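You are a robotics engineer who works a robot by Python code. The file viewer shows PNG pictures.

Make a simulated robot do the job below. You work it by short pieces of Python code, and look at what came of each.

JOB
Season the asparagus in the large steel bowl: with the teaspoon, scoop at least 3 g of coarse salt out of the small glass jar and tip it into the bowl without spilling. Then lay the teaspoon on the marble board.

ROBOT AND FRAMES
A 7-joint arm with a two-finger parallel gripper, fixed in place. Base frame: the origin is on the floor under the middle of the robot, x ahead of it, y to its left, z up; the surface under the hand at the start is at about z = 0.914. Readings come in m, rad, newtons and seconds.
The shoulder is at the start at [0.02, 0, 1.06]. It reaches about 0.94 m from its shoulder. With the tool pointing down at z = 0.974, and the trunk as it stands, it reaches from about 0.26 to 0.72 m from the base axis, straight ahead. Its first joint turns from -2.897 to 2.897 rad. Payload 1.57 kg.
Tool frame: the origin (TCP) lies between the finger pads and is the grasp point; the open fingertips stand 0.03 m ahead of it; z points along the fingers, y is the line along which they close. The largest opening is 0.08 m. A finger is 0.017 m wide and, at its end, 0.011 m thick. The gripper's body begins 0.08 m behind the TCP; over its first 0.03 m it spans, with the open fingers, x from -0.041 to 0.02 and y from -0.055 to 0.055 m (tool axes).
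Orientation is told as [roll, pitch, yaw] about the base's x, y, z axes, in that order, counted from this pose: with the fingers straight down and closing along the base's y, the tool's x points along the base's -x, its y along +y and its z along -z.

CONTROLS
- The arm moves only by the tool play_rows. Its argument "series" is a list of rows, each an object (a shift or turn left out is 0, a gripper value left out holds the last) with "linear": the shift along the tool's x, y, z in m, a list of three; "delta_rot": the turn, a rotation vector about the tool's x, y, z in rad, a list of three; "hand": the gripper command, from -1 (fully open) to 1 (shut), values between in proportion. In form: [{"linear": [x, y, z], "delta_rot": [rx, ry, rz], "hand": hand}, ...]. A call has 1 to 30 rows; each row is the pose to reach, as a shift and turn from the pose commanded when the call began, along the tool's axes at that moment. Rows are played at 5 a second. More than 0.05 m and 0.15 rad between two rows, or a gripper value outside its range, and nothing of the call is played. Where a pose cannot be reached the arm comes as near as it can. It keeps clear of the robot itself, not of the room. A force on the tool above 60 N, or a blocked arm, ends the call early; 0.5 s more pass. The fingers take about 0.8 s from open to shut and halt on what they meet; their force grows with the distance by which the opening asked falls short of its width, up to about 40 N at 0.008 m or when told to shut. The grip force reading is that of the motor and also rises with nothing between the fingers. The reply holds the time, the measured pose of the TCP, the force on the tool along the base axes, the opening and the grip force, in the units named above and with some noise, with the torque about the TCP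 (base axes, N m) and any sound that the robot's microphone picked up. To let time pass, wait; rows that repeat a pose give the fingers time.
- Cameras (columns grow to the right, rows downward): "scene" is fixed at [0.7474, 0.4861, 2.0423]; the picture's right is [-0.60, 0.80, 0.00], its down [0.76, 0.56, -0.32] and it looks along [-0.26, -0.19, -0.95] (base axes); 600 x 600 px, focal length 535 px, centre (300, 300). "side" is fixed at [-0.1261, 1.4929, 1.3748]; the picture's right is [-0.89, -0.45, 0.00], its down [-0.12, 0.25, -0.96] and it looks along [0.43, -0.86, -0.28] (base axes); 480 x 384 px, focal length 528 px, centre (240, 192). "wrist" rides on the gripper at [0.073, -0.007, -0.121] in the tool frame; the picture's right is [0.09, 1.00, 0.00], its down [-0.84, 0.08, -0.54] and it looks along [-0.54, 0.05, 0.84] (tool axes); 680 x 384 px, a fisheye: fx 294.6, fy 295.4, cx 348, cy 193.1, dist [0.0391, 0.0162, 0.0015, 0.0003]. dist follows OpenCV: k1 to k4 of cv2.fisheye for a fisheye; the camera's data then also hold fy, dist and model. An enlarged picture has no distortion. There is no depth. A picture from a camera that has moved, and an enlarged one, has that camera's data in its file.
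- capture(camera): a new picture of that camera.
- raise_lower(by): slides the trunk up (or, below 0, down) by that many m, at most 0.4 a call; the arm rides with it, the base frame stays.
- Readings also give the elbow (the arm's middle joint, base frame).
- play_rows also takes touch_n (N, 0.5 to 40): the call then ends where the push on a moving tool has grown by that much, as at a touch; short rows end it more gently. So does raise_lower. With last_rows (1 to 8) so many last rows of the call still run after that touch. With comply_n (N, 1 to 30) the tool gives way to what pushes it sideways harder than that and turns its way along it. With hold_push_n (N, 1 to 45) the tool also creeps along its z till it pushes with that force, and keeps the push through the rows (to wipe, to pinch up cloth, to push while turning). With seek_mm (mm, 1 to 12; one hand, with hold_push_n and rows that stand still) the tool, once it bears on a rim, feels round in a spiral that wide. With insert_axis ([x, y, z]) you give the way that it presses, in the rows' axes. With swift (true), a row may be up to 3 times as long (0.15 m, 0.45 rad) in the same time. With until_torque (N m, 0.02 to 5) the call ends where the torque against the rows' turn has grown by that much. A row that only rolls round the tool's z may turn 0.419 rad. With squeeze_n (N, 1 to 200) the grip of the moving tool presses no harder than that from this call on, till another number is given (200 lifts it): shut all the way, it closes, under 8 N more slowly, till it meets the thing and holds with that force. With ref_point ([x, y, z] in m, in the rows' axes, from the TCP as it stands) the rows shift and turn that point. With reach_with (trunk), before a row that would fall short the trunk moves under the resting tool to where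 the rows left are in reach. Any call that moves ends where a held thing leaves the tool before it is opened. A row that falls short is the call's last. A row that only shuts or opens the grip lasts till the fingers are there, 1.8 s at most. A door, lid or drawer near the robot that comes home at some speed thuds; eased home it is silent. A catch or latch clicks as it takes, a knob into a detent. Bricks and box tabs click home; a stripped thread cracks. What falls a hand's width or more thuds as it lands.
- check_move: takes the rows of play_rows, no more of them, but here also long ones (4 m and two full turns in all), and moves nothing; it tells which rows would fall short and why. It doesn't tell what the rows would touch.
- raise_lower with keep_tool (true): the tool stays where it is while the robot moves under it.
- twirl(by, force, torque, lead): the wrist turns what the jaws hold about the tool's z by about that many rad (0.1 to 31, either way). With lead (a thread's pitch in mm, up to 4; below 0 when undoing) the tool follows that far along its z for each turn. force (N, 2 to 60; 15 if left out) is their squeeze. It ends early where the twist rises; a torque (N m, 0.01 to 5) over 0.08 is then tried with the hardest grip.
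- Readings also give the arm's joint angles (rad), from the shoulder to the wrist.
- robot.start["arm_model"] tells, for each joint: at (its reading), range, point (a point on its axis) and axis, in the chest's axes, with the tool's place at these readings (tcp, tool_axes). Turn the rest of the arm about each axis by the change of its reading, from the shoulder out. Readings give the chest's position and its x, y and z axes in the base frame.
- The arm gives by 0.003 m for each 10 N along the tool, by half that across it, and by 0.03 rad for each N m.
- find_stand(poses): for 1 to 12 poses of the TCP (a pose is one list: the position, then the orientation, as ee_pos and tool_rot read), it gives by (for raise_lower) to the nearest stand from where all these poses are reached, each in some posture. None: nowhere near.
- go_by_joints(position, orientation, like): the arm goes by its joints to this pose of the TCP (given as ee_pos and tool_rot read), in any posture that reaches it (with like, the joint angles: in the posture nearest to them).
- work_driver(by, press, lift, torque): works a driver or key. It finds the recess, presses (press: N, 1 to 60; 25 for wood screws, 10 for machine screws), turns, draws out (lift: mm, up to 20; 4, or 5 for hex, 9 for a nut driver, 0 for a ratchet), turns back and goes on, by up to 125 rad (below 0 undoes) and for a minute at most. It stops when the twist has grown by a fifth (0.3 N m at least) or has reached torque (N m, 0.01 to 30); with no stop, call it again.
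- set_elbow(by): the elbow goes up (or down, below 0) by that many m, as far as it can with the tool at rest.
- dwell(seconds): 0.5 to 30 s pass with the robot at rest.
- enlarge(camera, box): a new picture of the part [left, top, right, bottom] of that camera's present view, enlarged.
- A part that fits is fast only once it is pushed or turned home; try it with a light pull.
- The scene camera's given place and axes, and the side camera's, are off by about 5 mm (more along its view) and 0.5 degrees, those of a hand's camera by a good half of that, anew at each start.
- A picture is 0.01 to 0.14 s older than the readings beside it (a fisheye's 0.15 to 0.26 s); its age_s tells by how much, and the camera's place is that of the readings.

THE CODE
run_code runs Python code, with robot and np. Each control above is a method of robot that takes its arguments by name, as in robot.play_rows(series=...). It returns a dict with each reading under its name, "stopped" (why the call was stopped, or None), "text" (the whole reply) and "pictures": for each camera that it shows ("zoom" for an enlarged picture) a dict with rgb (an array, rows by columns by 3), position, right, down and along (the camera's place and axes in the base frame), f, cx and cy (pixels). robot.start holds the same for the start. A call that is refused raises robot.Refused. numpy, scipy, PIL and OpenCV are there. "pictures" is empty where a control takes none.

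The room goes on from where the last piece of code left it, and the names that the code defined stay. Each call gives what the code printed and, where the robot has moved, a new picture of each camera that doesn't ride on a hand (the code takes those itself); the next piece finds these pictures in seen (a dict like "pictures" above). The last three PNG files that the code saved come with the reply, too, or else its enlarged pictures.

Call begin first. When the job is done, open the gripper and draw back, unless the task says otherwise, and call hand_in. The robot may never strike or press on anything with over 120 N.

Request:
begin()

```text
The code runs in /workdir/runs/start0.
time: 0.0
ee_pos: [0.4536, 0.1558, 1.1843]
tool_rot: [0.001, 0.0, -0.001]
wrist_force: [0.4, 0.0, -0.8]
moment: [0.0, 0.0, -0.03]
width: 0.0799
grasp_force: 0.0
joint angles: [-0.243, 0.208, 0.126, 1.454, -0.026, 1.482, 0.368]
elbow: [0.1238, 0.0328, 1.4049]
trunk travel left (down, up): [-0.075, 0.04]
chest position: [0.0002, 0.0004, 1.0606]
chest axes: [[1.0, 0.0, 0.0], [0.0, 1.0, 0.0], [0.0, 0.0, 1.0]]
at 0 s; pictures: scene, side
```

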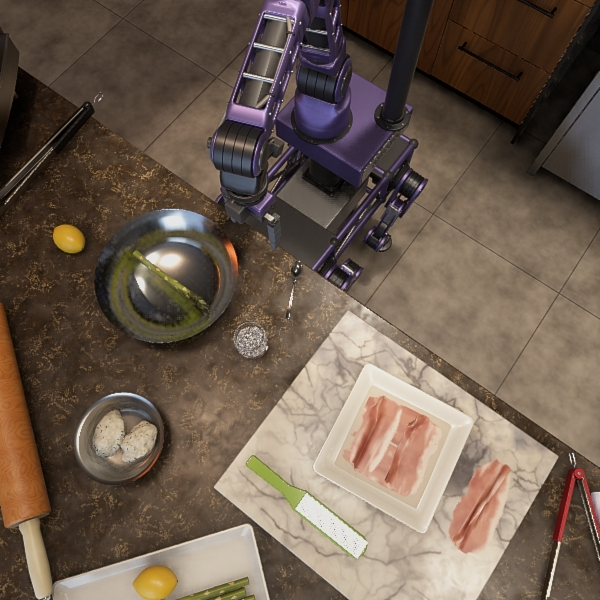

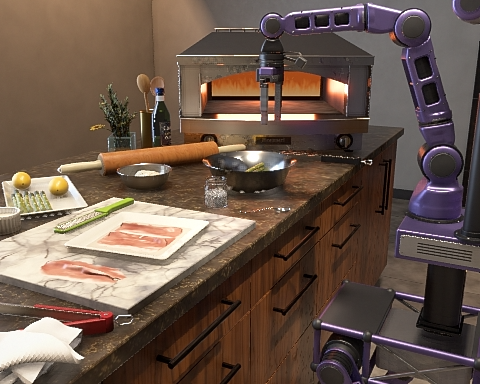

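```python
import pickle
print(robot.start.keys())
print(robot.start['arm_model'])
from PIL import Image
def save(p,name):
    Image.fromarray(np.asarray(p['rgb']).astype(np.uint8)).save(name)
z1=robot.enlarge(camera='scene',box=[220,250,330,360])['pictures']['zoom']; save(z1,'a.png')
z2=robot.enlarge(camera='side',box=[195,160,305,230])['pictures']['zoom']; save(z2,'b.png')
r=robot.capture(camera='wrist'); w0=r['pictures']['wrist']; save(w0,'c.png')
for p in (z1,z2,w0): print({k:v for k,v in p.items() if k!='rgb'},p['rgb'].shape)
```

```text
dict_keys(['stopped', 'text', 'time', 'ee_pos', 'tool_rot', 'wrist_force', 'moment', 'width', 'grasp_force', 'joint angles', 'elbow', 'trunk travel left (down, up)', 'chest position', 'chest axes', 'pictures', 'arm_model'])
{'at': [-0.24225, 0.20822, 0.12636, 1.45351, -0.02618, 1.48144, 0.36826], 'range': [[-2.86234, 2.86234], [-1.46608, 2.05949], [-2.56563, 2.56563], [0.03491, 2.56563], [-2.86234, 2.86234], [-2.00713, 2.00713], [-3.00197, 3.00197]], 'point': [[0.02, 0.0, -0.15], [0.02, 0.0, 0.0], [0.0417, 0.0054, 0.1057], [0.1251, 0.0306, 0.3448], [0.2325, 0.0711, 0.3707], [0.4537, 0.1564, 0.3495], [0.4537, 0.1564, 0.2795]], 'axis': [[0.0, 0.0, -1.0], [-0.2398, 0.9708, 0.0], [0.2008, 0.0496, 0.9784], [-0.3576, 0.9335, 0.0261], [0.9293, 0.3584, -0.0892], [-0.3599, 0.933, 0.0], [0.0001, 0.0, -1.0]], 'slides': [False, False, False, False, False, False, False], 'tcp': [0.4537, 0.1564, 0.1245], 'tool_axes': [[-1.0, 0.0001, -0.0001], [0.0001, 1.0, 0.0], [0.0001, 0.0, -1.0]]}
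{'position': array([0.7474, 0.4861, 2.0423]), 'right': array([-0.5952,  0.8036,  0.    ]), 'down': array([ 0.7611,  0.5636, -0.3211]), 'along': array([-0.258 , -0.1911, -0.9471]), 'f': 2917.3, 'cx': 436.4, 'cy': 272.7, 'age_s': 0.091} (600, 600, 3)
{'position': array([-0.1261,  1.4929,  1.3748]), 'right': array([-0.8942, -0.4476,  0.    ]), 'down': array([-0.124 ,  0.2477, -0.9609]), 'along': array([ 0.4301, -0.8593, -0.277 ]), 'f': 2301.9, 'cx': 196.4, 'cy': 178.9, 'age_s': 0.105} (384, 480, 3)
{'position': array([0.3808, 0.1498, 1.3051]), 'right': array([-9.180e-02,  9.958e-01,  5.000e-04]), 'down': array([0.8367, 0.0769, 0.5423]), 'along': array([ 0.5399,  0.0502, -0.8402]), 'f': 294.6, 'cx': 348.0, 'cy': 193.1, 'fy': 295.4, 'dist': array([0.0391, 0.0162, 0.0015, 0.0003]), 'model': 'fisheye', 'age_s': 0.177} (384, 680, 3)
at 0 s; pictures: a.png, b.png, c.png
```

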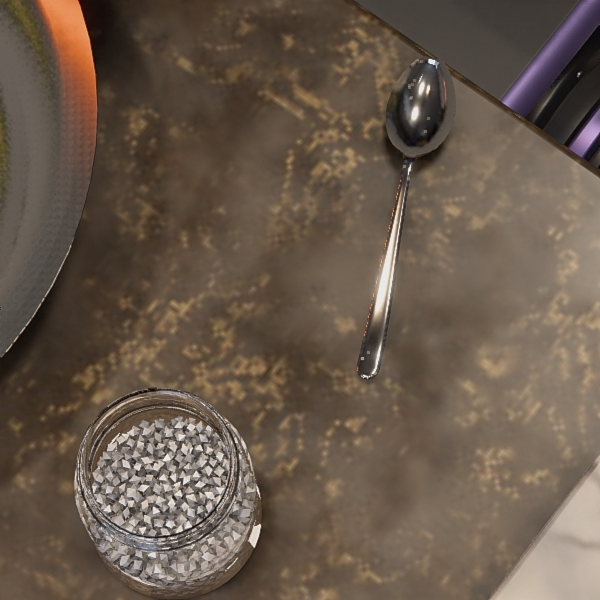

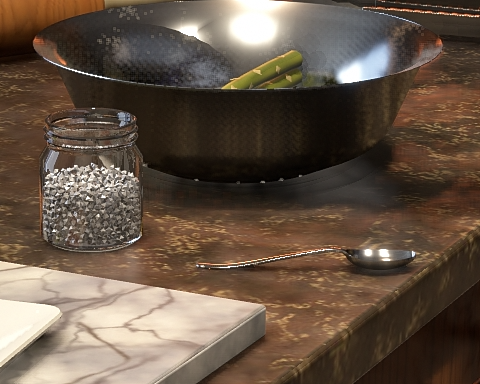

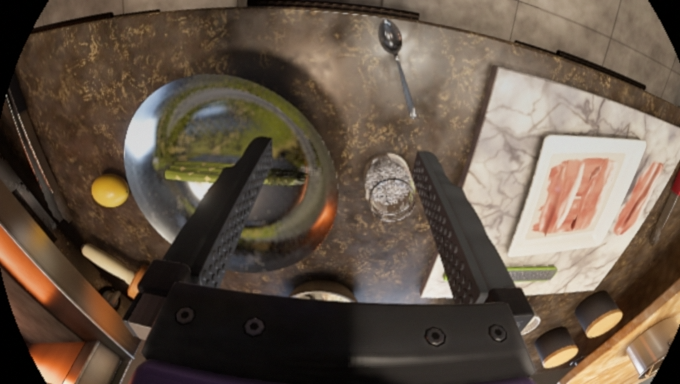

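```python
import cv2
from scipy.spatial.transform import Rotation as Rot
def ray(p,u,v):
    if p.get('model')=='fisheye':
        K=np.array([[p['f'],0,p['cx']],[0,p['fy'],p['cy']],[0,0,1.]])
        x,y=cv2.fisheye.undistortPoints(np.array([[[u,v]]],float),K,np.array(p['dist'],float)).ravel()
    else:
        x=(u-p['cx'])/p['f']; y=(v-p['cy'])/p.get('fy',p['f'])
    d=np.array(p['right'])*x+np.array(p['down'])*y+np.array(p['along'])
    return np.array(p['position']),d/np.linalg.norm(d)
def onz(p,u,v,z):
    o,d=ray(p,u,v); return o+d*(z-o[2])/d[2]
def tri(*obs):
    A=np.zeros((3,3));b=np.zeros(3);rs=[]
    for p,u,v in obs:
        o,d=ray(p,u,v);M=np.eye(3)-np.outer(d,d);A+=M;b+=M@o;rs.append((o,M))
    X=np.linalg.solve(A,b)
    return X,[round(float(np.linalg.norm(M@(X-o))),4) for o,M in rs]
def proj(p,X):
    X=np.atleast_2d(X)-np.array(p['position'])
    c=np.stack([X@np.array(p['right']),X@np.array(p['down']),X@np.array(p['along'])],1)
    if p.get('model')=='fisheye':
        K=np.array([[p['f'],0,p['cx']],[0,p['fy'],p['cy']],[0,0,1.]])
        return cv2.fisheye.projectPoints(c[None],np.zeros(3),np.zeros(3),K,np.array(p['dist'],float))[0][0]
    return np.stack([p['cx']+p['f']*c[:,0]/c[:,2],p['cy']+p.get('fy',p['f'])*c[:,1]/c[:,2]],1)
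np.set_printoptions(precision=4,suppress=True,linewidth=160)
print('handle end',tri((z1,367,378),(z2,196,266),(w0,414,116)))
print('tip',tri((z1,431,58),(z2,416,254),(w0,385,19)))
print('neck',tri((z1,409,158),(z2,346,251),(w0,396,56)))
print('jar rim c',tri((z1,158,465),(z2,91,117),(w0,392,198)))
print('jar rim c',tri((z1,158,465),(z2,91,117)))
for u,v in [(367,378),(431,58),(409,158)]: print(onz(z1,u,v,0.92))
print(onz(z2,91,240,0.914))
S=robot.start['pictures']['scene'];D=robot.start['pictures']['side']
print('bowl',tri((S,166,276),(D,250,160)))
for uv in [(350,311),(215,488),(558,455)]: print('board',onz(S,*uv,0.934))
print(tri((S,350,311),(z2,266,305),(w0,497,67)))
```

```text
handle end (array([0.4941, 0.2572, 0.9171]), [0.006, 0.0022, 0.0052])
tip (array([0.37  , 0.1978, 0.9262]), [0.0053, 0.0027, 0.0049])
neck (array([0.4118, 0.2169, 0.928 ]), [0.0059, 0.0043, 0.0063])
jar rim c (array([0.5832, 0.2302, 0.9961]), [0.0066, 0.0034, 0.0055])
jar rim c (array([0.5823, 0.2361, 1.0002]), [0.003, 0.003])
[0.4941 0.2638 0.92  ]
[0.3671 0.2016 0.92  ]
[0.4083 0.2209 0.92  ]
[0.5864 0.2252 0.914 ]
bowl (array([0.5831, 0.0183, 1.0066]), [0.0063, 0.0063])
board [0.4011 0.3648 0.934 ]
board [0.8563 0.3599 0.934 ]
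board [0.4016 0.8696 0.934 ]
(array([0.4025, 0.3558, 0.934 ]), [0.0091, 0.0053, 0.0082])
at 0 s; pictures: none, as the robot has not moved
```

```python
R0=np.diag([-1.,1,-1])
def Rof(rpy): return Rot.from_euler('xyz',rpy).as_matrix()@R0
def rpyof(R): return Rot.from_matrix(R@R0.T).as_euler('xyz')
class St: pass
st=St(); st.p=np.array(robot.start['ee_pos']); st.R=Rof(robot.start['tool_rot']); st.last=robot.start
def sync(r):
    st.p=np.array(r['ee_pos']); st.R=Rof(r['tool_rot']); st.last=r
def brief(r):
    print('t',r['time'],'pos',np.array(r['ee_pos']),'rot',np.array(r['tool_rot']),'F',r['wrist_force'],'M',r['moment'],'w',r['width'],'g',r['grasp_force'],'stop',r['stopped'])
def mkrows(poses,hand=None):
    rows=[]
    for i,(p,R) in enumerate(poses):
        row={'linear':[float(x) for x in st.R.T@(p-st.p)],'delta_rot':[float(x) for x in Rot.from_matrix(st.R.T@R).as_rotvec()]}
        if hand is not None: row['hand']=float(hand)
        rows.append(row)
    return rows
def play(poses,hand=None,quiet=False,**kw):
    for i in range(0,len(poses),30):
        ch=poses[i:i+30]
        r=robot.play_rows(series=mkrows(ch,hand),**kw)
        st.last=r
        if r['stopped']:
            sync(r); print(r['text']); return r
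        st.p,st.R=np.array(ch[-1][0]),ch[-1][1]
    e=np.linalg.norm(np.array(r['ee_pos'])-st.p); er=Rot.from_matrix(Rof(r['tool_rot'])@st.R.T).magnitude()
    if not quiet: brief(r); print('   err mm %.1f rad %.3f'%(e*1e3,er),'q',r['joint angles'])
    return r
def interp(p0,Ra,p1,Rb,step=0.025,rstep=0.08,ref=np.zeros(3),smooth=True):
    rv=Rot.from_matrix(Ra.T@Rb).as_rotvec()
    a=p0+Ra@ref;b=p1+Rb@ref
    L=max(np.linalg.norm(p1-p0),np.linalg.norm(b-a))
    n=max(1,int(np.ceil((1.5 if smooth else 1)*max(L/step,np.linalg.norm(rv)/rstep))))
    out=[]
    for i in range(1,n+1):
        s=i/n
        if smooth: s=s*s*(3-2*s)
        R=Ra@Rot.from_rotvec(rv*s).as_matrix()
        out.append((a+(b-a)*s-R@ref,R))
    return out
def move(p,R=None,step=0.03,rstep=0.1,hand=None,ref=np.zeros(3),smooth=True,**kw):
    if R is None: R=st.R
    return play(interp(st.p,st.R,np.array(p,float),R,step,rstep,ref,smooth),hand,**kw)
def check(p,R):
    return robot.check_move(series=mkrows([(np.array(p,float),R)]))['text']
def cap(cam='wrist'):
    r=robot.capture(camera=cam); p=r['pictures'][cam]; p['ee']=(r.get('ee_pos'),r.get('tool_rot')); return p
def zoom(cam,box):
    r=robot.enlarge(camera=cam,box=[int(round(b)) for b in box]); p=r['pictures']['zoom']; p['ee']=(r.get('ee_pos'),r.get('tool_rot')); p['cam']=cam; return p
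def zoomat(cam,X,half,base=None):
    if base is None: base={'scene':S,'side':D}.get(cam) or cap('wrist')
    u,v=proj(base,X)[0]; H,W=base['rgb'].shape[:2]
    hw=half; hh=half*H/W
    u=min(max(u,hw),W-hw); v=min(max(v,hh),H-hh)
    return zoom(cam,[u-hw,v-hh,u+hw,v+hh])
move([0.42,0.25,1.10],Rof([0,0,0.45]))
w=cap(); save(w,'a.png')
z=zoomat('wrist',[0.43,0.23,0.92],150,w); save(z,'b.png'); print({k:v for k,v in z.items() if k!='rgb'},z['rgb'].shape)
print(st.last['text'])
```

```text
t 1.9 pos [0.4197 0.2503 1.1014] rot [-0.006  0.003  0.447] F [0.1, -0.1, -0.6] M [-0.01, -0.01, 0.02] w 0.0799 g 0.1 stop None
   err mm 1.5 rad 0.007 q [-0.361, 0.271, 0.25, 1.618, -0.073, 1.267, 0.176]
{'position': array([0.3571, 0.2143, 1.2229]), 'right': array([-0.5133,  0.8583, -0.0053]), 'down': array([0.7222, 0.4352, 0.5377]), 'along': array([ 0.4638,  0.2721, -0.8431]), 'f': 537.6, 'cx': 398.6, 'cy': 568.5, 'age_s': 0.182, 'ee': (None, None), 'cam': 'wrist'} (680, 680, 3)
time: 1.9
ee_pos: [0.4197, 0.2503, 1.1014]
tool_rot: [-0.006, 0.003, 0.447]
wrist_force: [0.1, -0.1, -0.6]
moment: [-0.01, -0.01, 0.02]
width: 0.0799
grasp_force: 0.1
joint angles: [-0.361, 0.271, 0.25, 1.618, -0.073, 1.267, 0.176]
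elbow: [0.1379, 0.0532, 1.3993]
joints allow a turn about the tool's z of: [2.967, -3.316]
trunk travel left (down, up): [-0.075, 0.04]
chest position: [0.0002, 0.0004, 1.0606]
chest axes: [[1.0, 0.0, 0.0], [0.0, 1.0, 0.0], [0.0, 0.0, 1.0]]
at 2 s; pictures: scene, side, a.png, b.png
```

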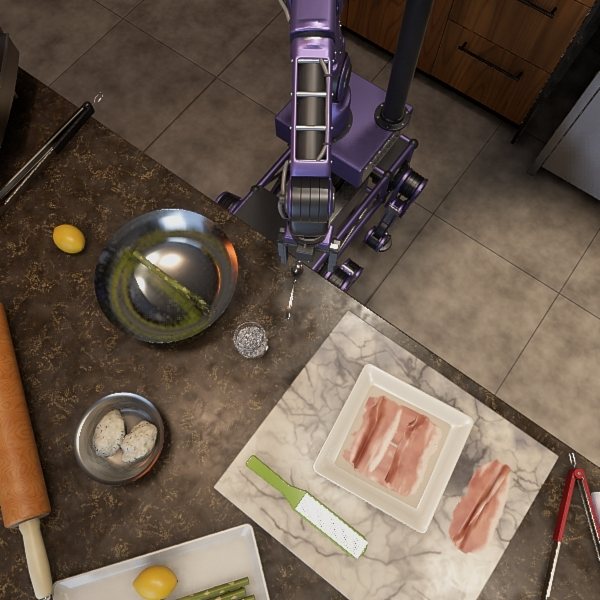

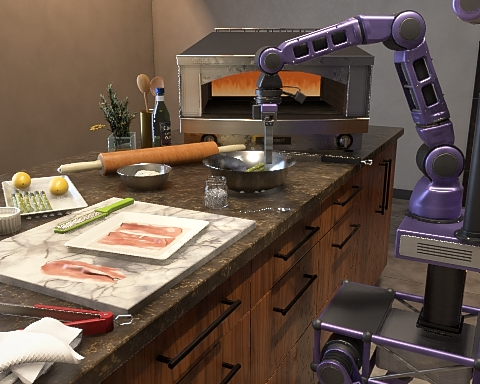

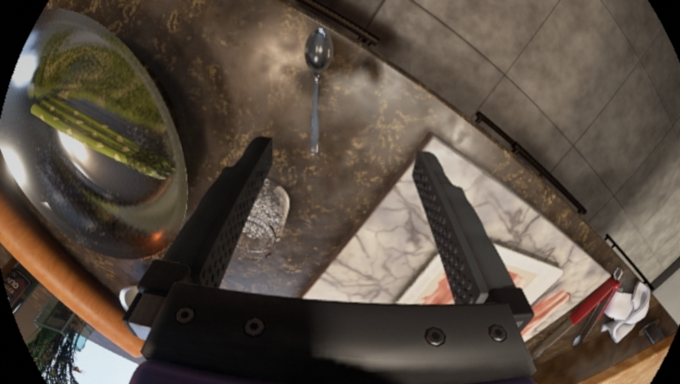

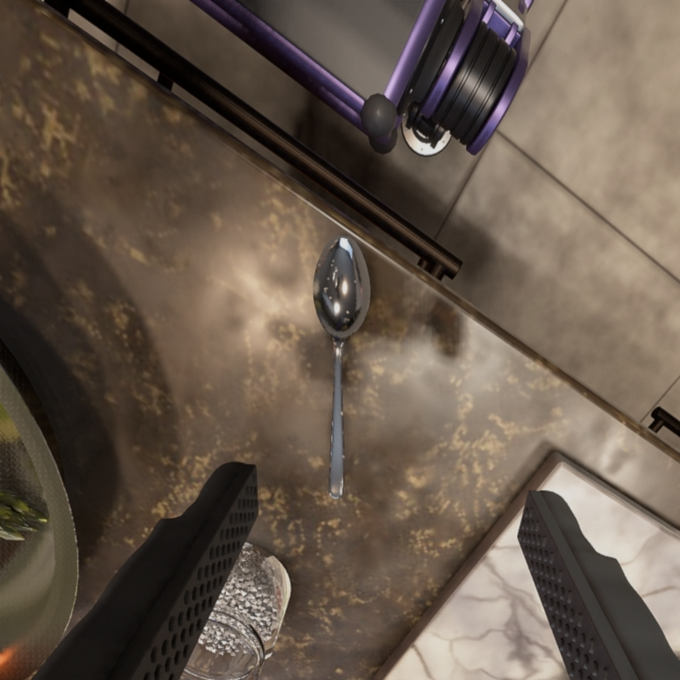

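```python
views=[]
def survey(p,rpy,targets,half=110):
    move(p,Rof(rpy),step=0.04,rstep=0.13,quiet=True)
    r=robot.dwell(seconds=0.6)
    w=cap(); out=[]
    for X in targets:
        z=zoomat('wrist',X,half,w); z['ee']=(np.array(r['ee_pos']),np.array(r['tool_rot'])); z['w']=w; out.append(z); views.append(z)
    brief(r)
    return out
SP=[0.44,0.235,0.92]; JAR=[0.583,0.233,0.97]
a=survey([0.40,0.22,1.06],[0,0,0.45],[SP])
b=survey([0.45,0.24,1.10],[0,0,-1.1],[SP,JAR])
c=survey([0.45,0.24,1.10],[0,0,1.9],[SP,JAR])
d=survey([0.60,0.233,1.12],[0,0.15,0.0],[JAR])
def mont(ps,name,cols=2):
    ims=[np.asarray(p['rgb'] if isinstance(p,dict) else p).astype(np.uint8) for p in ps]
    h=max(i.shape[0] for i in ims);w=max(i.shape[1] for i in ims)
    rows=(len(ims)+cols-1)//cols
    M=np.zeros((rows*h,cols*w,3),np.uint8)
    for k,i in enumerate(ims): M[(k//cols)*h:(k//cols)*h+i.shape[0],(k%cols)*w:(k%cols)*w+i.shape[1]]=i
    Image.fromarray(M).save(name)
mont(a+d,'a.png');mont(b,'b.png');mont(c,'c.png')
```

```text
t 3.6 pos [0.3992 0.2214 1.0596] rot [-0.005  0.002  0.455] F [0.1, 0.0, 0.4] M [0.0, -0.01, 0.0] w 0.0799 g 0.0 stop None
t 8.2 pos [0.4499 0.2398 1.1003] rot [ 0.    -0.001 -1.101] F [-0.3, -0.3, -0.1] M [0.02, -0.03, -0.02] w 0.0799 g 0.0 stop None
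t 16.5 pos [0.45   0.24   1.1002] rot [ 0.    -0.002  1.904] F [0.0, 0.8, 0.1] M [0.03, -0.03, 0.0] w 0.0799 g 0.0 stop None
t 21.8 pos [0.5987 0.2348 1.1194] rot [ 0.     0.151 -0.003] F [-0.3, -0.2, -1.5] M [0.03, -0.02, -0.01] w 0.0799 g 0.1 stop None
at 22 s; pictures: scene, side, a.png, b.png, c.png
```

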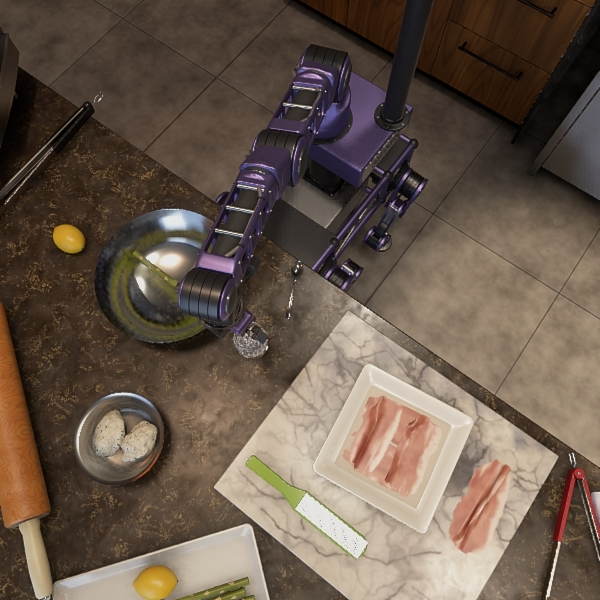

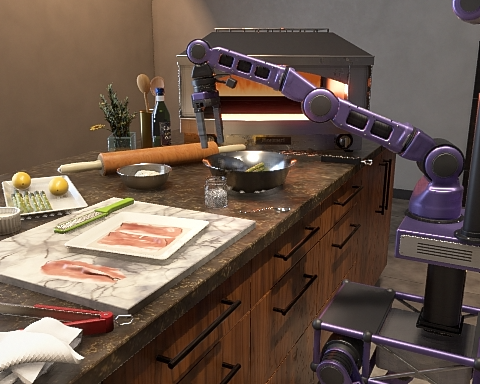

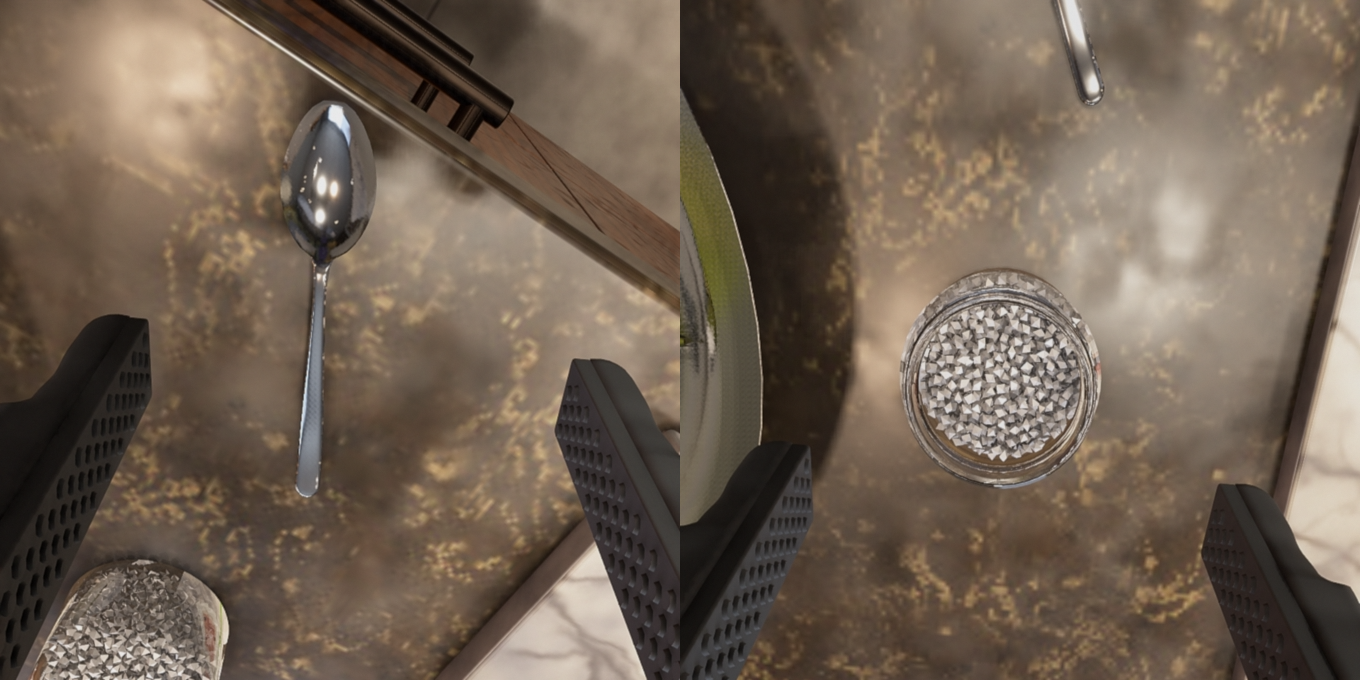

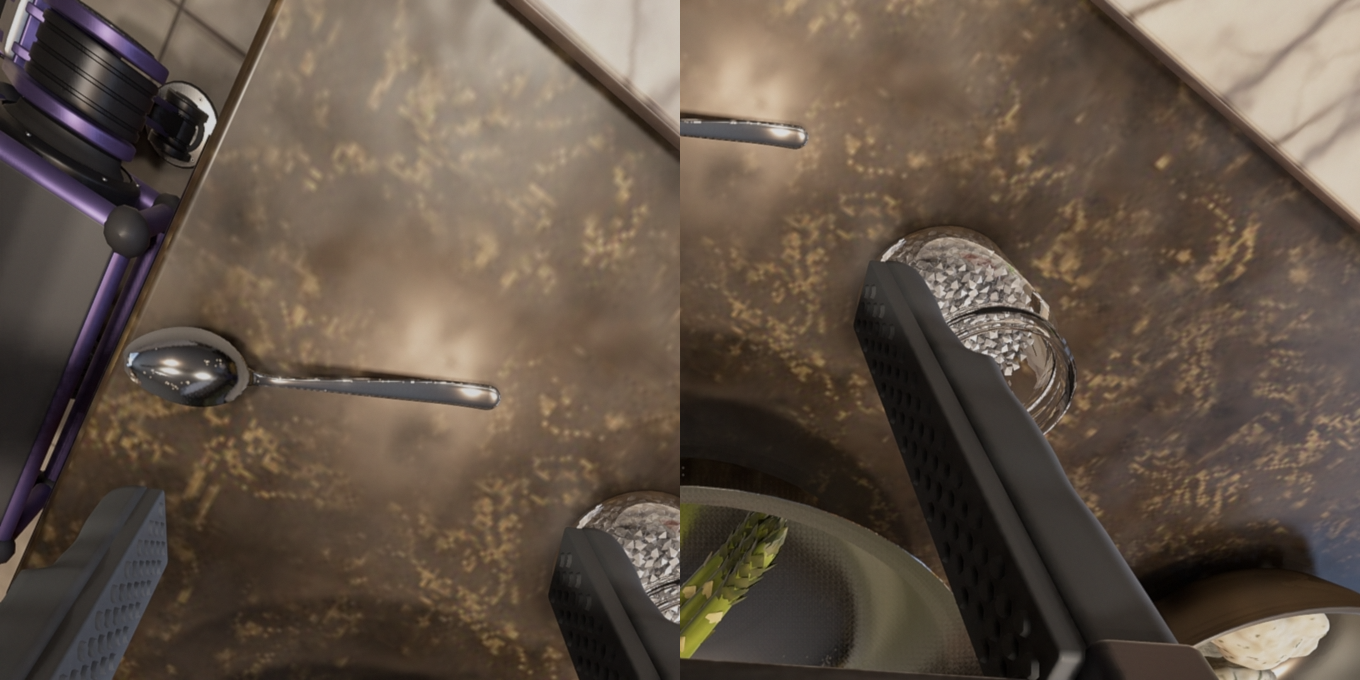

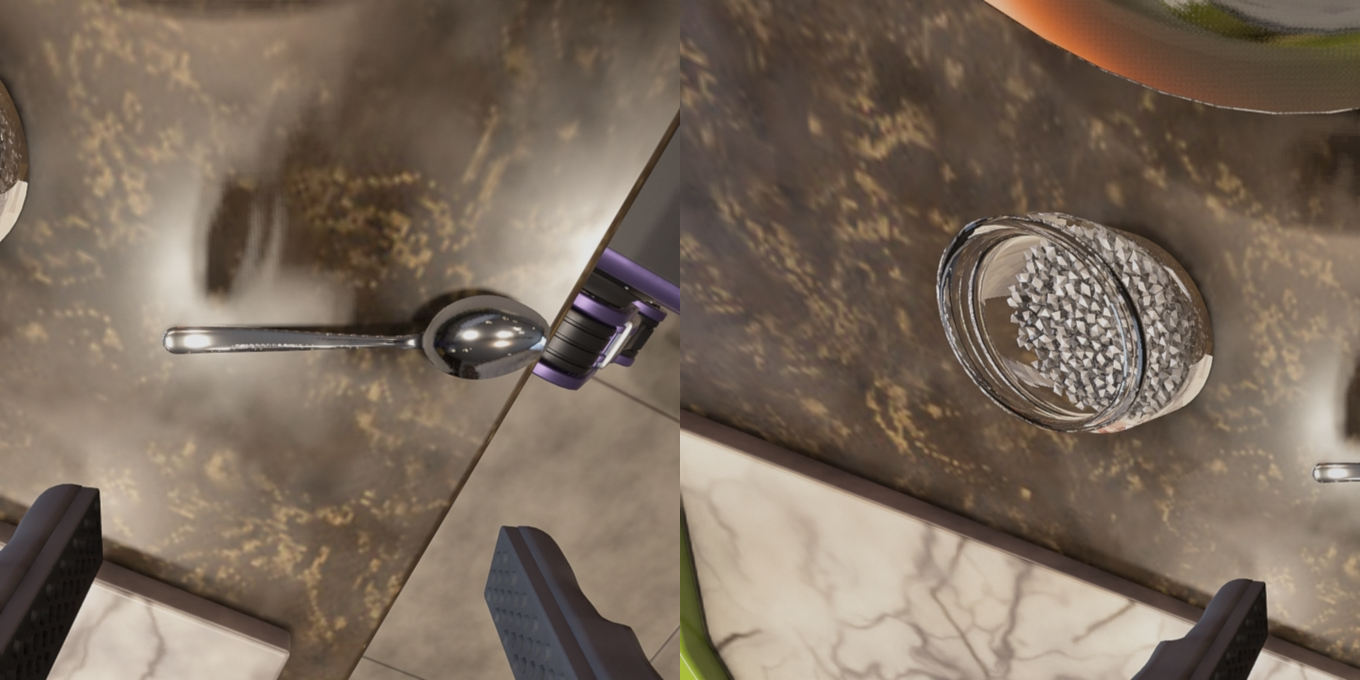

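```python
from scipy.optimize import least_squares
from scipy import ndimage as ndi
def ortho(p,z=0.914,x0=0.36,x1=0.68,y0=0.13,y1=0.36,res=0.0005):
    xs=np.arange(x0,x1,res);ys=np.arange(y0,y1,res)
    X,Y=np.meshgrid(xs,ys,indexing='ij')
    P=np.stack([X.ravel(),Y.ravel(),np.full(X.size,z)],1)
    uv=proj(p,P).reshape(X.shape+(2,)).astype(np.float32)-0.5
    im=cv2.remap(np.asarray(p['rgb']).astype(np.uint8),uv[...,0],uv[...,1],cv2.INTER_LINEAR)
    H,W=p['rgb'].shape[:2]
    m=(uv[...,0]>0)&(uv[...,0]<W-1)&(uv[...,1]>0)&(uv[...,1]<H-1)
    return im,m,xs,ys
def feat(im):
    f=im.astype(np.float32); g=f[...,0]+0.5*f[...,1]-f[...,2]
    return ndi.gaussian_filter(g,1.2)-ndi.gaussian_filter(g,7)
z1['cam']='scene'; z2['cam']='side'
allv=views+[z1,z2]
O=[ortho(p) for p in allv]; F=[feat(o[0]) for o in O]
xs,ys=O[0][2:]
matches=[]
h=24;sr=30
for i in range(len(allv)):
  for j in range(i+1,len(allv)):
    n=0
    for a_ in range(h+sr,len(xs)-h-sr,24):
      for b_ in range(h+sr,len(ys)-h-sr,24):
        if not O[i][1][a_-h:a_+h+1,b_-h:b_+h+1].all() or not O[j][1][a_-h:a_+h+1,b_-h:b_+h+1].all(): continue
        T=F[i][a_-h:a_+h+1,b_-h:b_+h+1]
        if T.std()<2.0: continue
        C=cv2.matchTemplate(F[j][a_-h-sr:a_+h+sr+1,b_-h-sr:b_+h+sr+1],T,cv2.TM_CCOEFF_NORMED)
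        k=np.unravel_index(C.argmax(),C.shape)
        if C[k]<(0.8 if allv[j]['cam']!='side' else 0.6) or min(k)==0 or max(k)==2*sr: continue
        da=0.5*(C[k[0]-1,k[1]]-C[k[0]+1,k[1]])/(C[k[0]-1,k[1]]-2*C[k]+C[k[0]+1,k[1]])
        db=0.5*(C[k[0],k[1]-1]-C[k[0],k[1]+1])/(C[k[0],k[1]-1]-2*C[k]+C[k[0],k[1]+1])
        Pi=np.array([xs[a_],ys[b_],0.914]);Pj=Pi+0.0005*np.array([k[0]-sr+da,k[1]-sr+db,0])
        matches.append((i,j,proj(allv[i],Pi)[0],proj(allv[j],Pj)[0],Pj-Pi));n+=1
    if n: print(i,j,n,np.median([m[4] for m in matches[-n:]],0)*1e3)
```

```text
0 1 107 [-2.9711  0.7454  0.    ]
0 2 50 [-2.9525  0.5962  0.    ]
0 3 96 [0.6099 0.4927 0.    ]
0 4 53 [0.6402 0.5096 0.    ]
0 5 49 [ 0.1092 -0.3974  0.    ]
0 6 122 [-6.2947  9.0172  0.    ]
0 7 97 [-2.6149 -6.2     0.    ]
1 2 99 [-0.0152 -0.0266  0.    ]
1 3 131 [ 3.6049 -0.3528  0.    ]
1 4 55 [ 3.6524 -0.1109  0.    ]
1 5 64 [ 3.0987 -1.1121  0.    ]
1 6 129 [-3.207   8.4156  0.    ]
1 7 114 [ 0.4299 -6.8415  0.    ]
2 3 46 [ 3.6507 -0.1406  0.    ]
2 4 88 [ 3.5675 -0.0505  0.    ]
2 5 87 [ 3.1957 -1.0164  0.    ]
2 6 59 [-3.3094  8.5209  0.    ]
2 7 66 [ 0.5462 -6.7137  0.    ]
3 4 49 [-0.0341  0.0066  0.    ]
3 5 37 [-0.5995 -0.9655  0.    ]
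3 6 99 [-6.8574  8.635   0.    ]
3 7 105 [-3.308  -6.5787  0.    ]
4 5 73 [-0.5204 -0.9666  0.    ]
4 6 51 [-7.0402  8.5603  0.    ]
4 7 50 [-3.2344 -6.5782  0.    ]
5 6 64 [-6.4059  9.6488  0.    ]
5 7 63 [-2.6369 -5.5125  0.    ]
6 7 8 [  3.3217 -14.6329   0.    ]
at 22 s; pictures: none, as the robot has not moved
```

```python
def corr(p,par=None):
    if par is None: par=CAL
    cam=p.get('cam','wrist'); k={'wrist':0,'scene':6,'side':12}[cam]
    A=np.stack([p['right'],p['down'],p['along']],1).astype(float)
    A2=A@Rot.from_rotvec(par[k+3:k+6]).as_matrix()
    q=dict(p); q['position']=np.array(p['position'])+A@par[k:k+3]; q['right'],q['down'],q['along']=A2.T
    return q
def onzv(p,uv,z):
    d=np.outer((uv[:,0]-p['cx'])/p['f'],p['right'])+np.outer((uv[:,1]-p['cy'])/p['f'],p['down'])+p['along']
    return p['position']+d*((z-p['position'][2])/d[:,2])[:,None]
from collections import defaultdict
G=defaultdict(list)
for m in matches: G[m[:2]].append(m)
G={k:(np.array([m[2] for m in v]),np.array([m[3] for m in v])) for k,v in G.items()}
def res(par):
    cs=[corr(p,par) for p in allv]; out=[]
    for (i,j),(A,B) in G.items():
        out.append(((onzv(cs[i],A,0.914+par[18])-onzv(cs[j],B,0.914+par[18]))[:,:2]/0.0005/np.sqrt(len(A)/10)).ravel())
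    out.append(par/np.array([.003]*3+[.005]*3+([.005]*3+[.009]*3)*2+[0.0005]))
    return np.concatenate(out)
sol=least_squares(res,np.zeros(19),loss='soft_l1',f_scale=0.5,x_scale=0.001); CAL=sol.x
print(CAL.reshape(-1)[:18].reshape(3,6),CAL[18],np.median(np.abs(sol.fun)))
cs=[corr(p) for p in allv]
for (i,j),(A,B) in G.items(): print(i,j,np.median((onzv(cs[i],A,0.914)-onzv(cs[j],B,0.914))[:,:2],0)*1e3,end='; ')
print()
print('end',tri((cs[0],306,497),(cs[1],500,398),(cs[3],163,340),(cs[5],412,106),(cs[6],367,380),(cs[7],195,266)))
print('tip',tri((cs[0],335,100),(cs[1],124,357),(cs[3],551,337),(cs[6],431,58),(cs[7],417,254)))
print('neck',tri((cs[0],321,260),(cs[1],250,377),(cs[3],421,341),(cs[6],409,158),(cs[7],346,251)))
move([0.40,0.10,1.15],Rof([0,0,0.0]),quiet=True)
zs=zoom('side',[230,178,310,242]); zj=zoom('side',[176,160,256,224]); save(zs,'a.png'); 
up=lambda p,k=2: cv2.resize(np.asarray(p['rgb']).astype(np.uint8),None,fx=k,fy=k,interpolation=cv2.INTER_CUBIC)
Image.fromarray(up(zs)).save('a.png');Image.fromarray(up(zj)).save('b.png')
```

```text
[[ 0.0007 -0.0164  0.0271 -0.0036  0.0025 -0.0011]
 [-0.002   0.0025  0.0399 -0.0043 -0.0066  0.0005]
 [-0.0065  0.031   0.0247  0.0021  0.0019 -0.0022]] -0.026464375010557952 0.08670258066305501
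0 1 [ -8.2395 -11.1497]; 0 2 [ -9.1668 -10.8863]; 0 3 [-14.1324   0.246 ]; 0 4 [-15.1578   0.1513]; 0 5 [-20.2471  -5.0462]; 0 6 [-20.9207 -13.0991]; 0 7 [ 20.736  -78.9731]; 1 2 [0.0137 0.0239]; 1 3 [-6.0414 11.3667]; 1 4 [-6.0283 11.2061]; 1 5 [-11.3128   6.4208]; 1 6 [-12.4849   0.4805]; 1 7 [ 28.2775 -67.0402]; 2 3 [-6.0755 11.2184]; 2 4 [-5.9472 11.146 ]; 2 5 [-11.5741   6.0128]; 2 6 [-15.5793  -0.4496]; 2 7 [ 27.206  -66.9931]; 3 4 [ 0.0306 -0.0059]; 3 5 [-5.1516 -4.9034]; 3 6 [ -4.7385 -11.6808]; 3 7 [ 35.2856 -79.2404]; 4 5 [-5.5888 -5.2075]; 4 6 [ -9.3124 -12.4042]; 4 7 [ 33.13   -78.3856]; 5 6 [-3.2764 -5.4227]; 5 7 [ 38.7969 -73.2829]; 6 7 [ 39.2195 -70.471 ]; 
end (array([0.4983, 0.2544, 0.889 ]), [0.0007, 0.0006, 0.0004, 0.001, 0.0007, 0.0005])
tip (array([0.3739, 0.1951, 0.8975]), [0.0001, 0.0014, 0.0007, 0.0006, 0.0007])
neck (array([0.4147, 0.2141, 0.8991]), [0.0002, 0.0005, 0.0005, 0.0007, 0.0012])
at 25 s; pictures: scene, side, a.png, b.png
```

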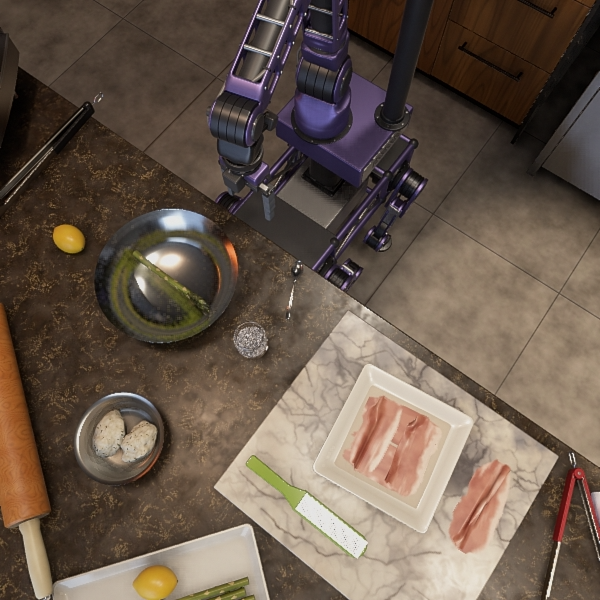

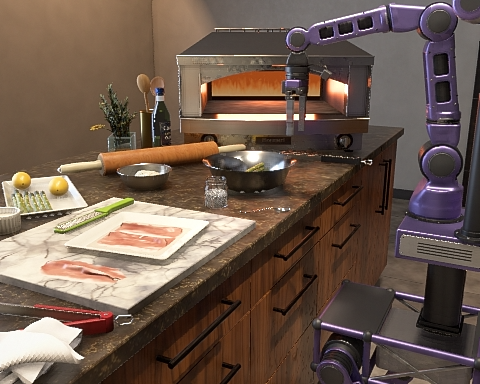

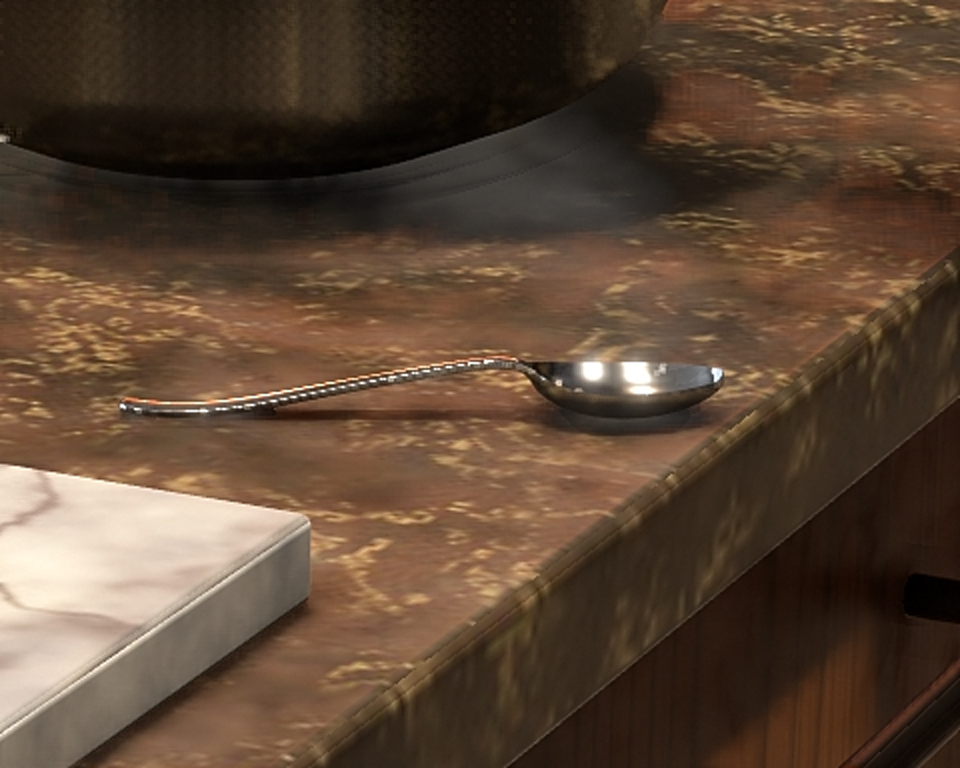

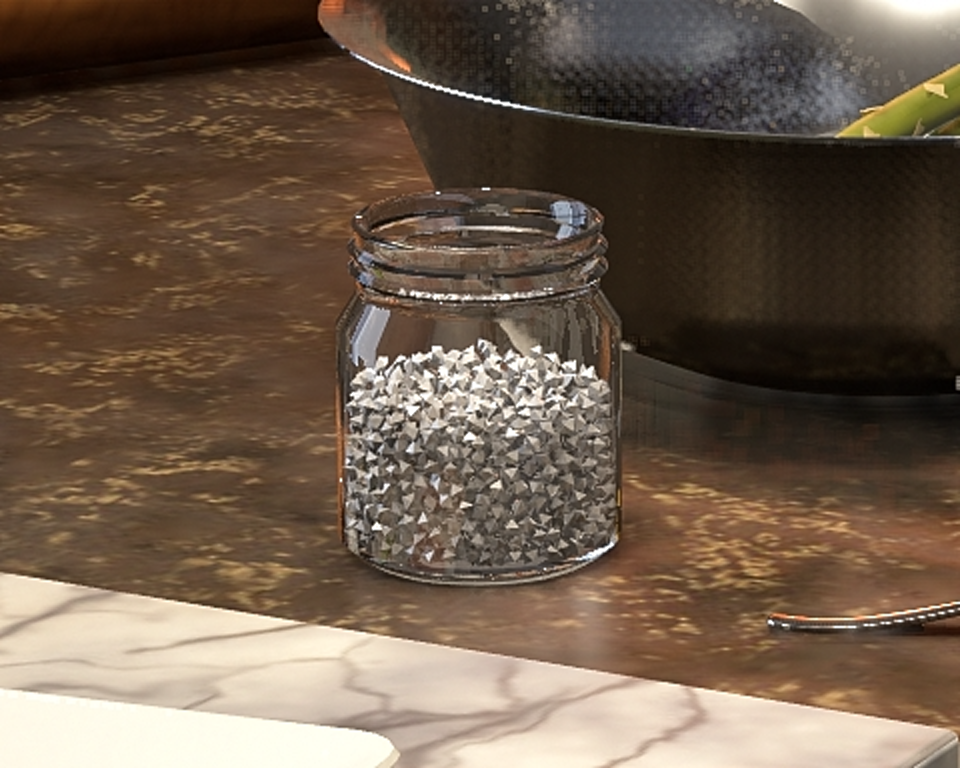

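```python
grp=[0,1,1,2,2,3]
def corr2(p,par,k):
    q=corr(p,par)
    if k<6:
        e=par[18+6*grp[k]:24+6*grp[k]]
        Re=Rot.from_rotvec(e[3:]).as_matrix()
        q['position']=q['position']+e[:3]
        for n in('right','down','along'): q[n]=Re@q[n]
    return q
sig=np.array([.003]*3+[.005]*3+([.005]*3+[.009]*3)*2+([0.0003]*3+[0.001]*3)*4)
def res(x):
    par=x*sig
    cs=[corr2(p,par,k) for k,p in enumerate(allv)]; out=[]
    for (i,j),(A,B) in G.items():
        e=((onzv(cs[i],A,0.914)-onzv(cs[j],B,0.914))[:,:2]/0.0003).ravel()
        e=np.sign(e)*np.sqrt(2*(np.sqrt(1+e*e)-1))
        out.append(e/np.sqrt(len(A)/10))
    out.append(x)
    return np.concatenate(out)
sol=least_squares(res,np.zeros(len(sig))); PAR=sol.x*sig; CAL=PAR[:18]
print(PAR.reshape(-1,6))
cs=[corr2(p,PAR,k) for k,p in enumerate(allv)]
for (i,j),(A,B) in G.items(): print(i,j,np.median((onzv(cs[i],A,0.914)-onzv(cs[j],B,0.914))[:,:2],0).round(5)*1e3,end='; ')
print()
END=tri((cs[0],306,497),(cs[1],500,398),(cs[3],163,340),(cs[5],412,106),(cs[6],367,380),(cs[7],195,266));print('end',END)
TIP=tri((cs[0],335,100),(cs[1],124,357),(cs[3],551,337),(cs[6],431,58),(cs[7],417,254));print('tip',TIP)
NECK=tri((cs[0],321,260),(cs[1],250,377),(cs[3],421,341),(cs[6],409,158),(cs[7],346,251));print('neck',NECK)
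END,TIP,NECK=END[0],TIP[0],NECK[0]
sdir=TIP-END; sdir[2]=0; print(np.linalg.norm(sdir)); sdir/=np.linalg.norm(sdir); print(sdir,np.arctan2(-sdir[1],-sdir[0]))
def onplane(p,u,v,P0,n):
    o,d=ray(p,u,v); return o+d*((P0-o)@n)/(d@n)
nrm=np.cross([0,0,1],sdir)
zsc=corr(zs)
for nm,uv in [('end',(118,406)),('h1',(180,408)),('h2',(240,403)),('h3',(300,392)),('h4',(380,377)),('h5',(460,363)),('h6',(495,359)),('neck',(525,366)),('tip',(725,377)),('bottom',(625,417))]:
    P=onplane(zsc,uv[0]/2,uv[1]/2,END,nrm); print(nm,round((P-END)@sdir,4),round(P[2]-0.914,4))
# jar
zz=zoom  # keep
Image.fromarray(up(np.asarray(views[5]['rgb'])[240:520,190:470][None][0] if False else {'rgb':np.asarray(views[5]['rgb'])[240:520,190:470]},3)).save('a.png')
Image.fromarray(up({'rgb':np.asarray(views[4]['rgb'])[180:460,240:540]},3)).save('b.png')
```

```text
[[ 0.0013  0.0001  0.0004 -0.0003  0.001  -0.0022]
 [-0.0036 -0.0007 -0.003  -0.0003 -0.0052 -0.0004]
 [-0.0067  0.0044 -0.0051  0.0019  0.001  -0.0024]
 [-0.0001 -0.0003  0.0002 -0.0006  0.     -0.0008]
 [ 0.0004 -0.0002  0.0001 -0.0004 -0.0013  0.0016]
 [ 0.0001  0.0003  0.      0.0011 -0.0003 -0.0011]
 [-0.0004  0.0001 -0.0003  0.0002  0.0016  0.0004]]
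0 1 [ 0.02 -0.03]; 0 2 [0.   0.04]; 0 3 [0.02 0.01]; 0 4 [-0.02  0.01]; 0 5 [-0.01  0.01]; 0 6 [-0.01 -0.02]; 0 7 [0.03 0.01]; 1 2 [0.02 0.03]; 1 3 [-0.01  0.04]; 1 4 [ 0.01 -0.01]; 1 5 [0.03 0.01]; 1 6 [-0.02  0.01]; 1 7 [-0.02  0.03]; 2 3 [-0.04  0.01]; 2 4 [-0.02 -0.05]; 2 5 [-0.01 -0.03]; 2 6 [-0.02 -0.03]; 2 7 [-0.01 -0.02]; 3 4 [ 0.03 -0.01]; 3 5 [0.04 0.01]; 3 6 [-0.01 -0.03]; 3 7 [ 0.02 -0.  ]; 4 5 [-0.01  0.02]; 4 6 [0.01 0.01]; 4 7 [ 0.03 -0.01]; 5 6 [ 0.01 -0.03]; 5 7 [0.01 0.  ]; 6 7 [-0.02 -0.08]; 
end (array([0.4998, 0.2548, 0.9155]), [0.0007, 0.0006, 0.0004, 0.0011, 0.0007, 0.0005])
tip (array([0.3733, 0.1945, 0.9242]), [0.0001, 0.0012, 0.0005, 0.0007, 0.0006])
neck (array([0.4148, 0.2138, 0.9258]), [0.0004, 0.0004, 0.0005, 0.0008, 0.0012])
0.14004222387906012
[-0.9027 -0.4303  0.    ] 0.44481693467436667
end -0.0 0.0019
h1 0.0143 0.0015
h2 0.0282 0.0029
h3 0.0421 0.0057
h4 0.0605 0.0095
h5 0.0789 0.013
h6 0.0869 0.0141
neck 0.0939 0.0124
tip 0.14 0.0102
bottom 0.1172 0.0003
at 25 s; pictures: a.png, b.png
```

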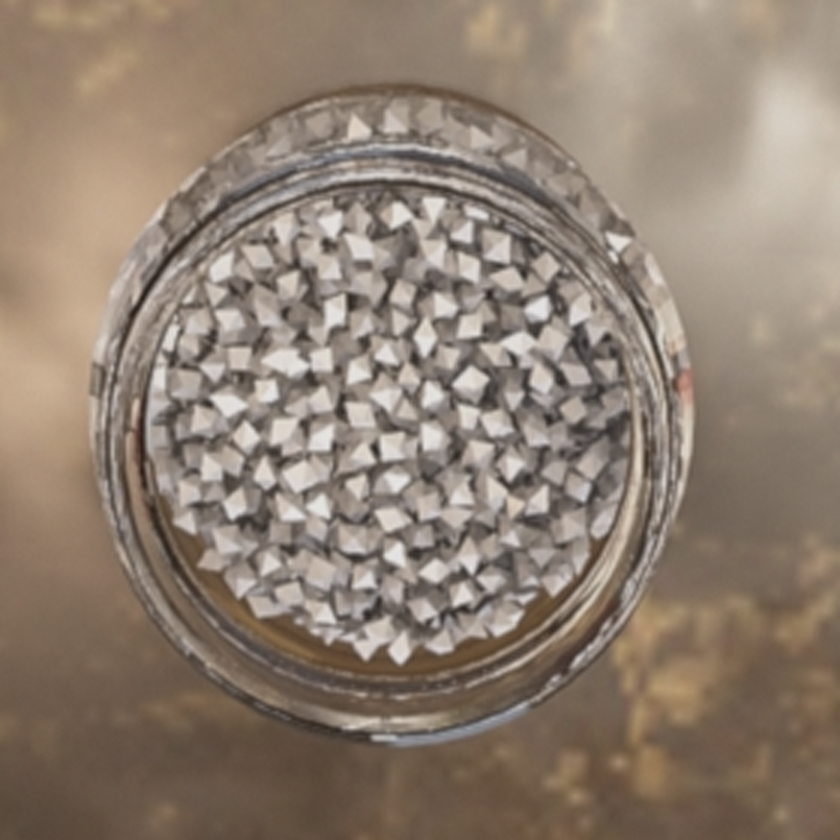

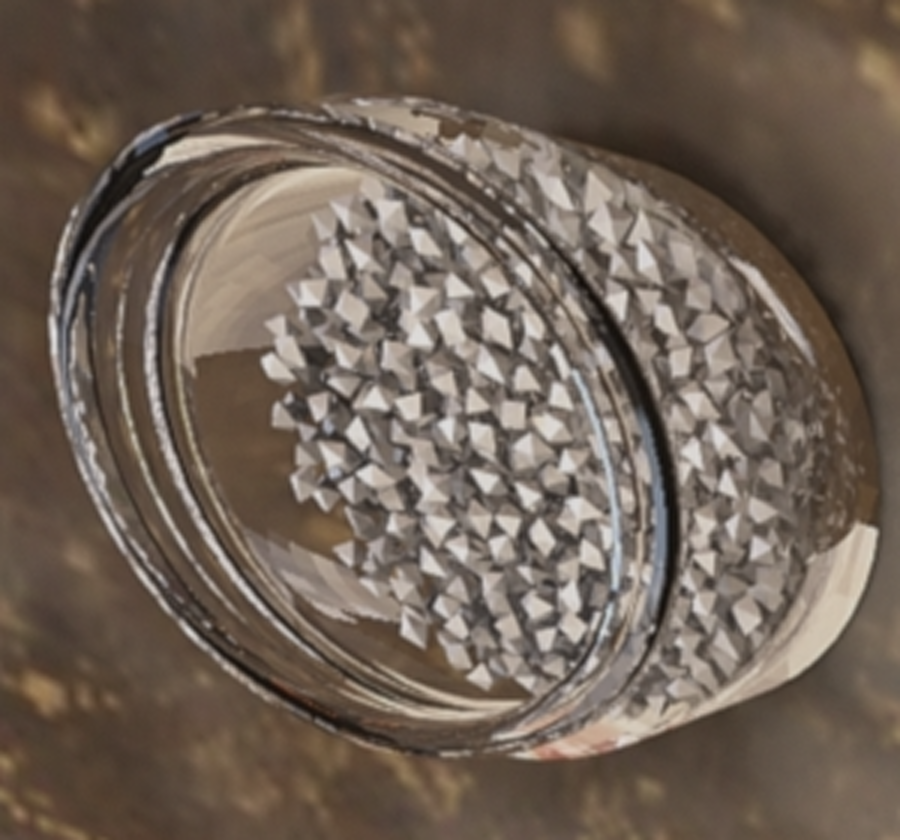

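```python
zjc=corr(zj)
pts=[(cs[4],240+u/3,180+v/3) for u,v in [(50,310),(75,200),(150,125),(250,103),(100,520),(200,650),(330,735),(450,755)]]+[(cs[5],190+u/3,240+v/3) for u,v in [(400,746),(250,705),(550,700),(130,560),(660,570)]]+[(zjc,u/2,v/2) for u,v in [(351,222),(605,220),(480,189)]]
def rr(x):
    th=np.linspace(0,2*np.pi,720)
    C=np.stack([x[0]+x[3]*np.cos(th),x[1]+x[3]*np.sin(th),np.full_like(th,x[2])],1)
    return [np.linalg.norm(proj(p,C)-[u,v],axis=1).min() for p,u,v in pts]
from scipy.optimize import minimize
s=minimize(lambda x:np.sum(np.square(rr(x))),[0.587,0.228,0.997,0.03],method='Nelder-Mead',options=dict(xatol=1e-5,fatol=1e-3,maxiter=2000));print(s.x,np.round(rr(s.x),1))
JC=s.x[:3].copy()
n2=JC-zjc['position'];n2[2]=0;n2/=np.linalg.norm(n2)
for nm,uv in [('rimL',(351,222)),('rimR',(605,220)),('neckL',(358,285)),('neckR',(600,283)),('shL',(336,328)),('shR',(621,325)),('botL',(342,540)),('botR',(624,538)),('saltL',(348,385)),('saltR',(612,385))]:
    P=onplane(zjc,uv[0]/2,uv[1]/2,JC,n2); print(nm,round(np.linalg.norm((P-JC)[:2]),4),round(P[2]-0.914,4))
def overlay(p,polys,k=1,col=(0,255,0)):
    im=up(p,k).copy()
    for P in polys:
        uv=proj(p,P)*k-0.5
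        cv2.polylines(im,[np.round(uv*16).astype(np.int32)],False,col,1,cv2.LINE_AA,4)
    return im
def circ(c,r,z=None):
    th=np.linspace(0,2*np.pi,73); return np.stack([c[0]+r*np.cos(th),c[1]+r*np.sin(th),np.full_like(th,c[2] if z is None else z)],1)
Image.fromarray(overlay(cs[5],[circ(JC,0.0265),circ(JC,0.0265,0.98),circ(JC,0.0305,0.957)],3)[720:1560,570:1410]).save('a.png')
Image.fromarray(overlay(zjc,[circ(JC,0.0265),circ(JC,0.0305,0.957)],2)).save('b.png')
# spoon widths
for v,(a_,b_) in [(185,(281,378)),(280,(312,328)),(380,(306,324)),(440,(299,322)),(475,(296,320))]:
    A=onz(cs[0],a_,v,0.92);B=onz(cs[0],b_,v,0.92);print(round((A-END)@sdir,4),np.linalg.norm(A-B))
zb=zoom('scene',[85,195,245,355]); save(zb,'c.png')
```

```text
[0.5898 0.2289 0.9955 0.03  ] [0.7 0.7 1.  1.3 0.5 0.5 0.2 1.2 0.3 1.3 0.3 3.2 1.  0.2 0.9 0.3]
rimL 0.0298 0.0812
rimR 0.0305 0.0811
neckL 0.0284 0.0657
neckR 0.0292 0.0656
shL 0.0338 0.0551
shR 0.0342 0.0552
botL 0.0332 0.0021
botR 0.0347 0.0018
saltL 0.0312 0.041
saltR 0.0319 0.0403
0.1143 0.029196265237050833
0.0859 0.005120308612472479
0.0505 0.0061705206424942415
0.0265 0.008236638140574197
0.0116 0.008824606523798479
at 25 s; pictures: a.png, b.png, c.png
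```

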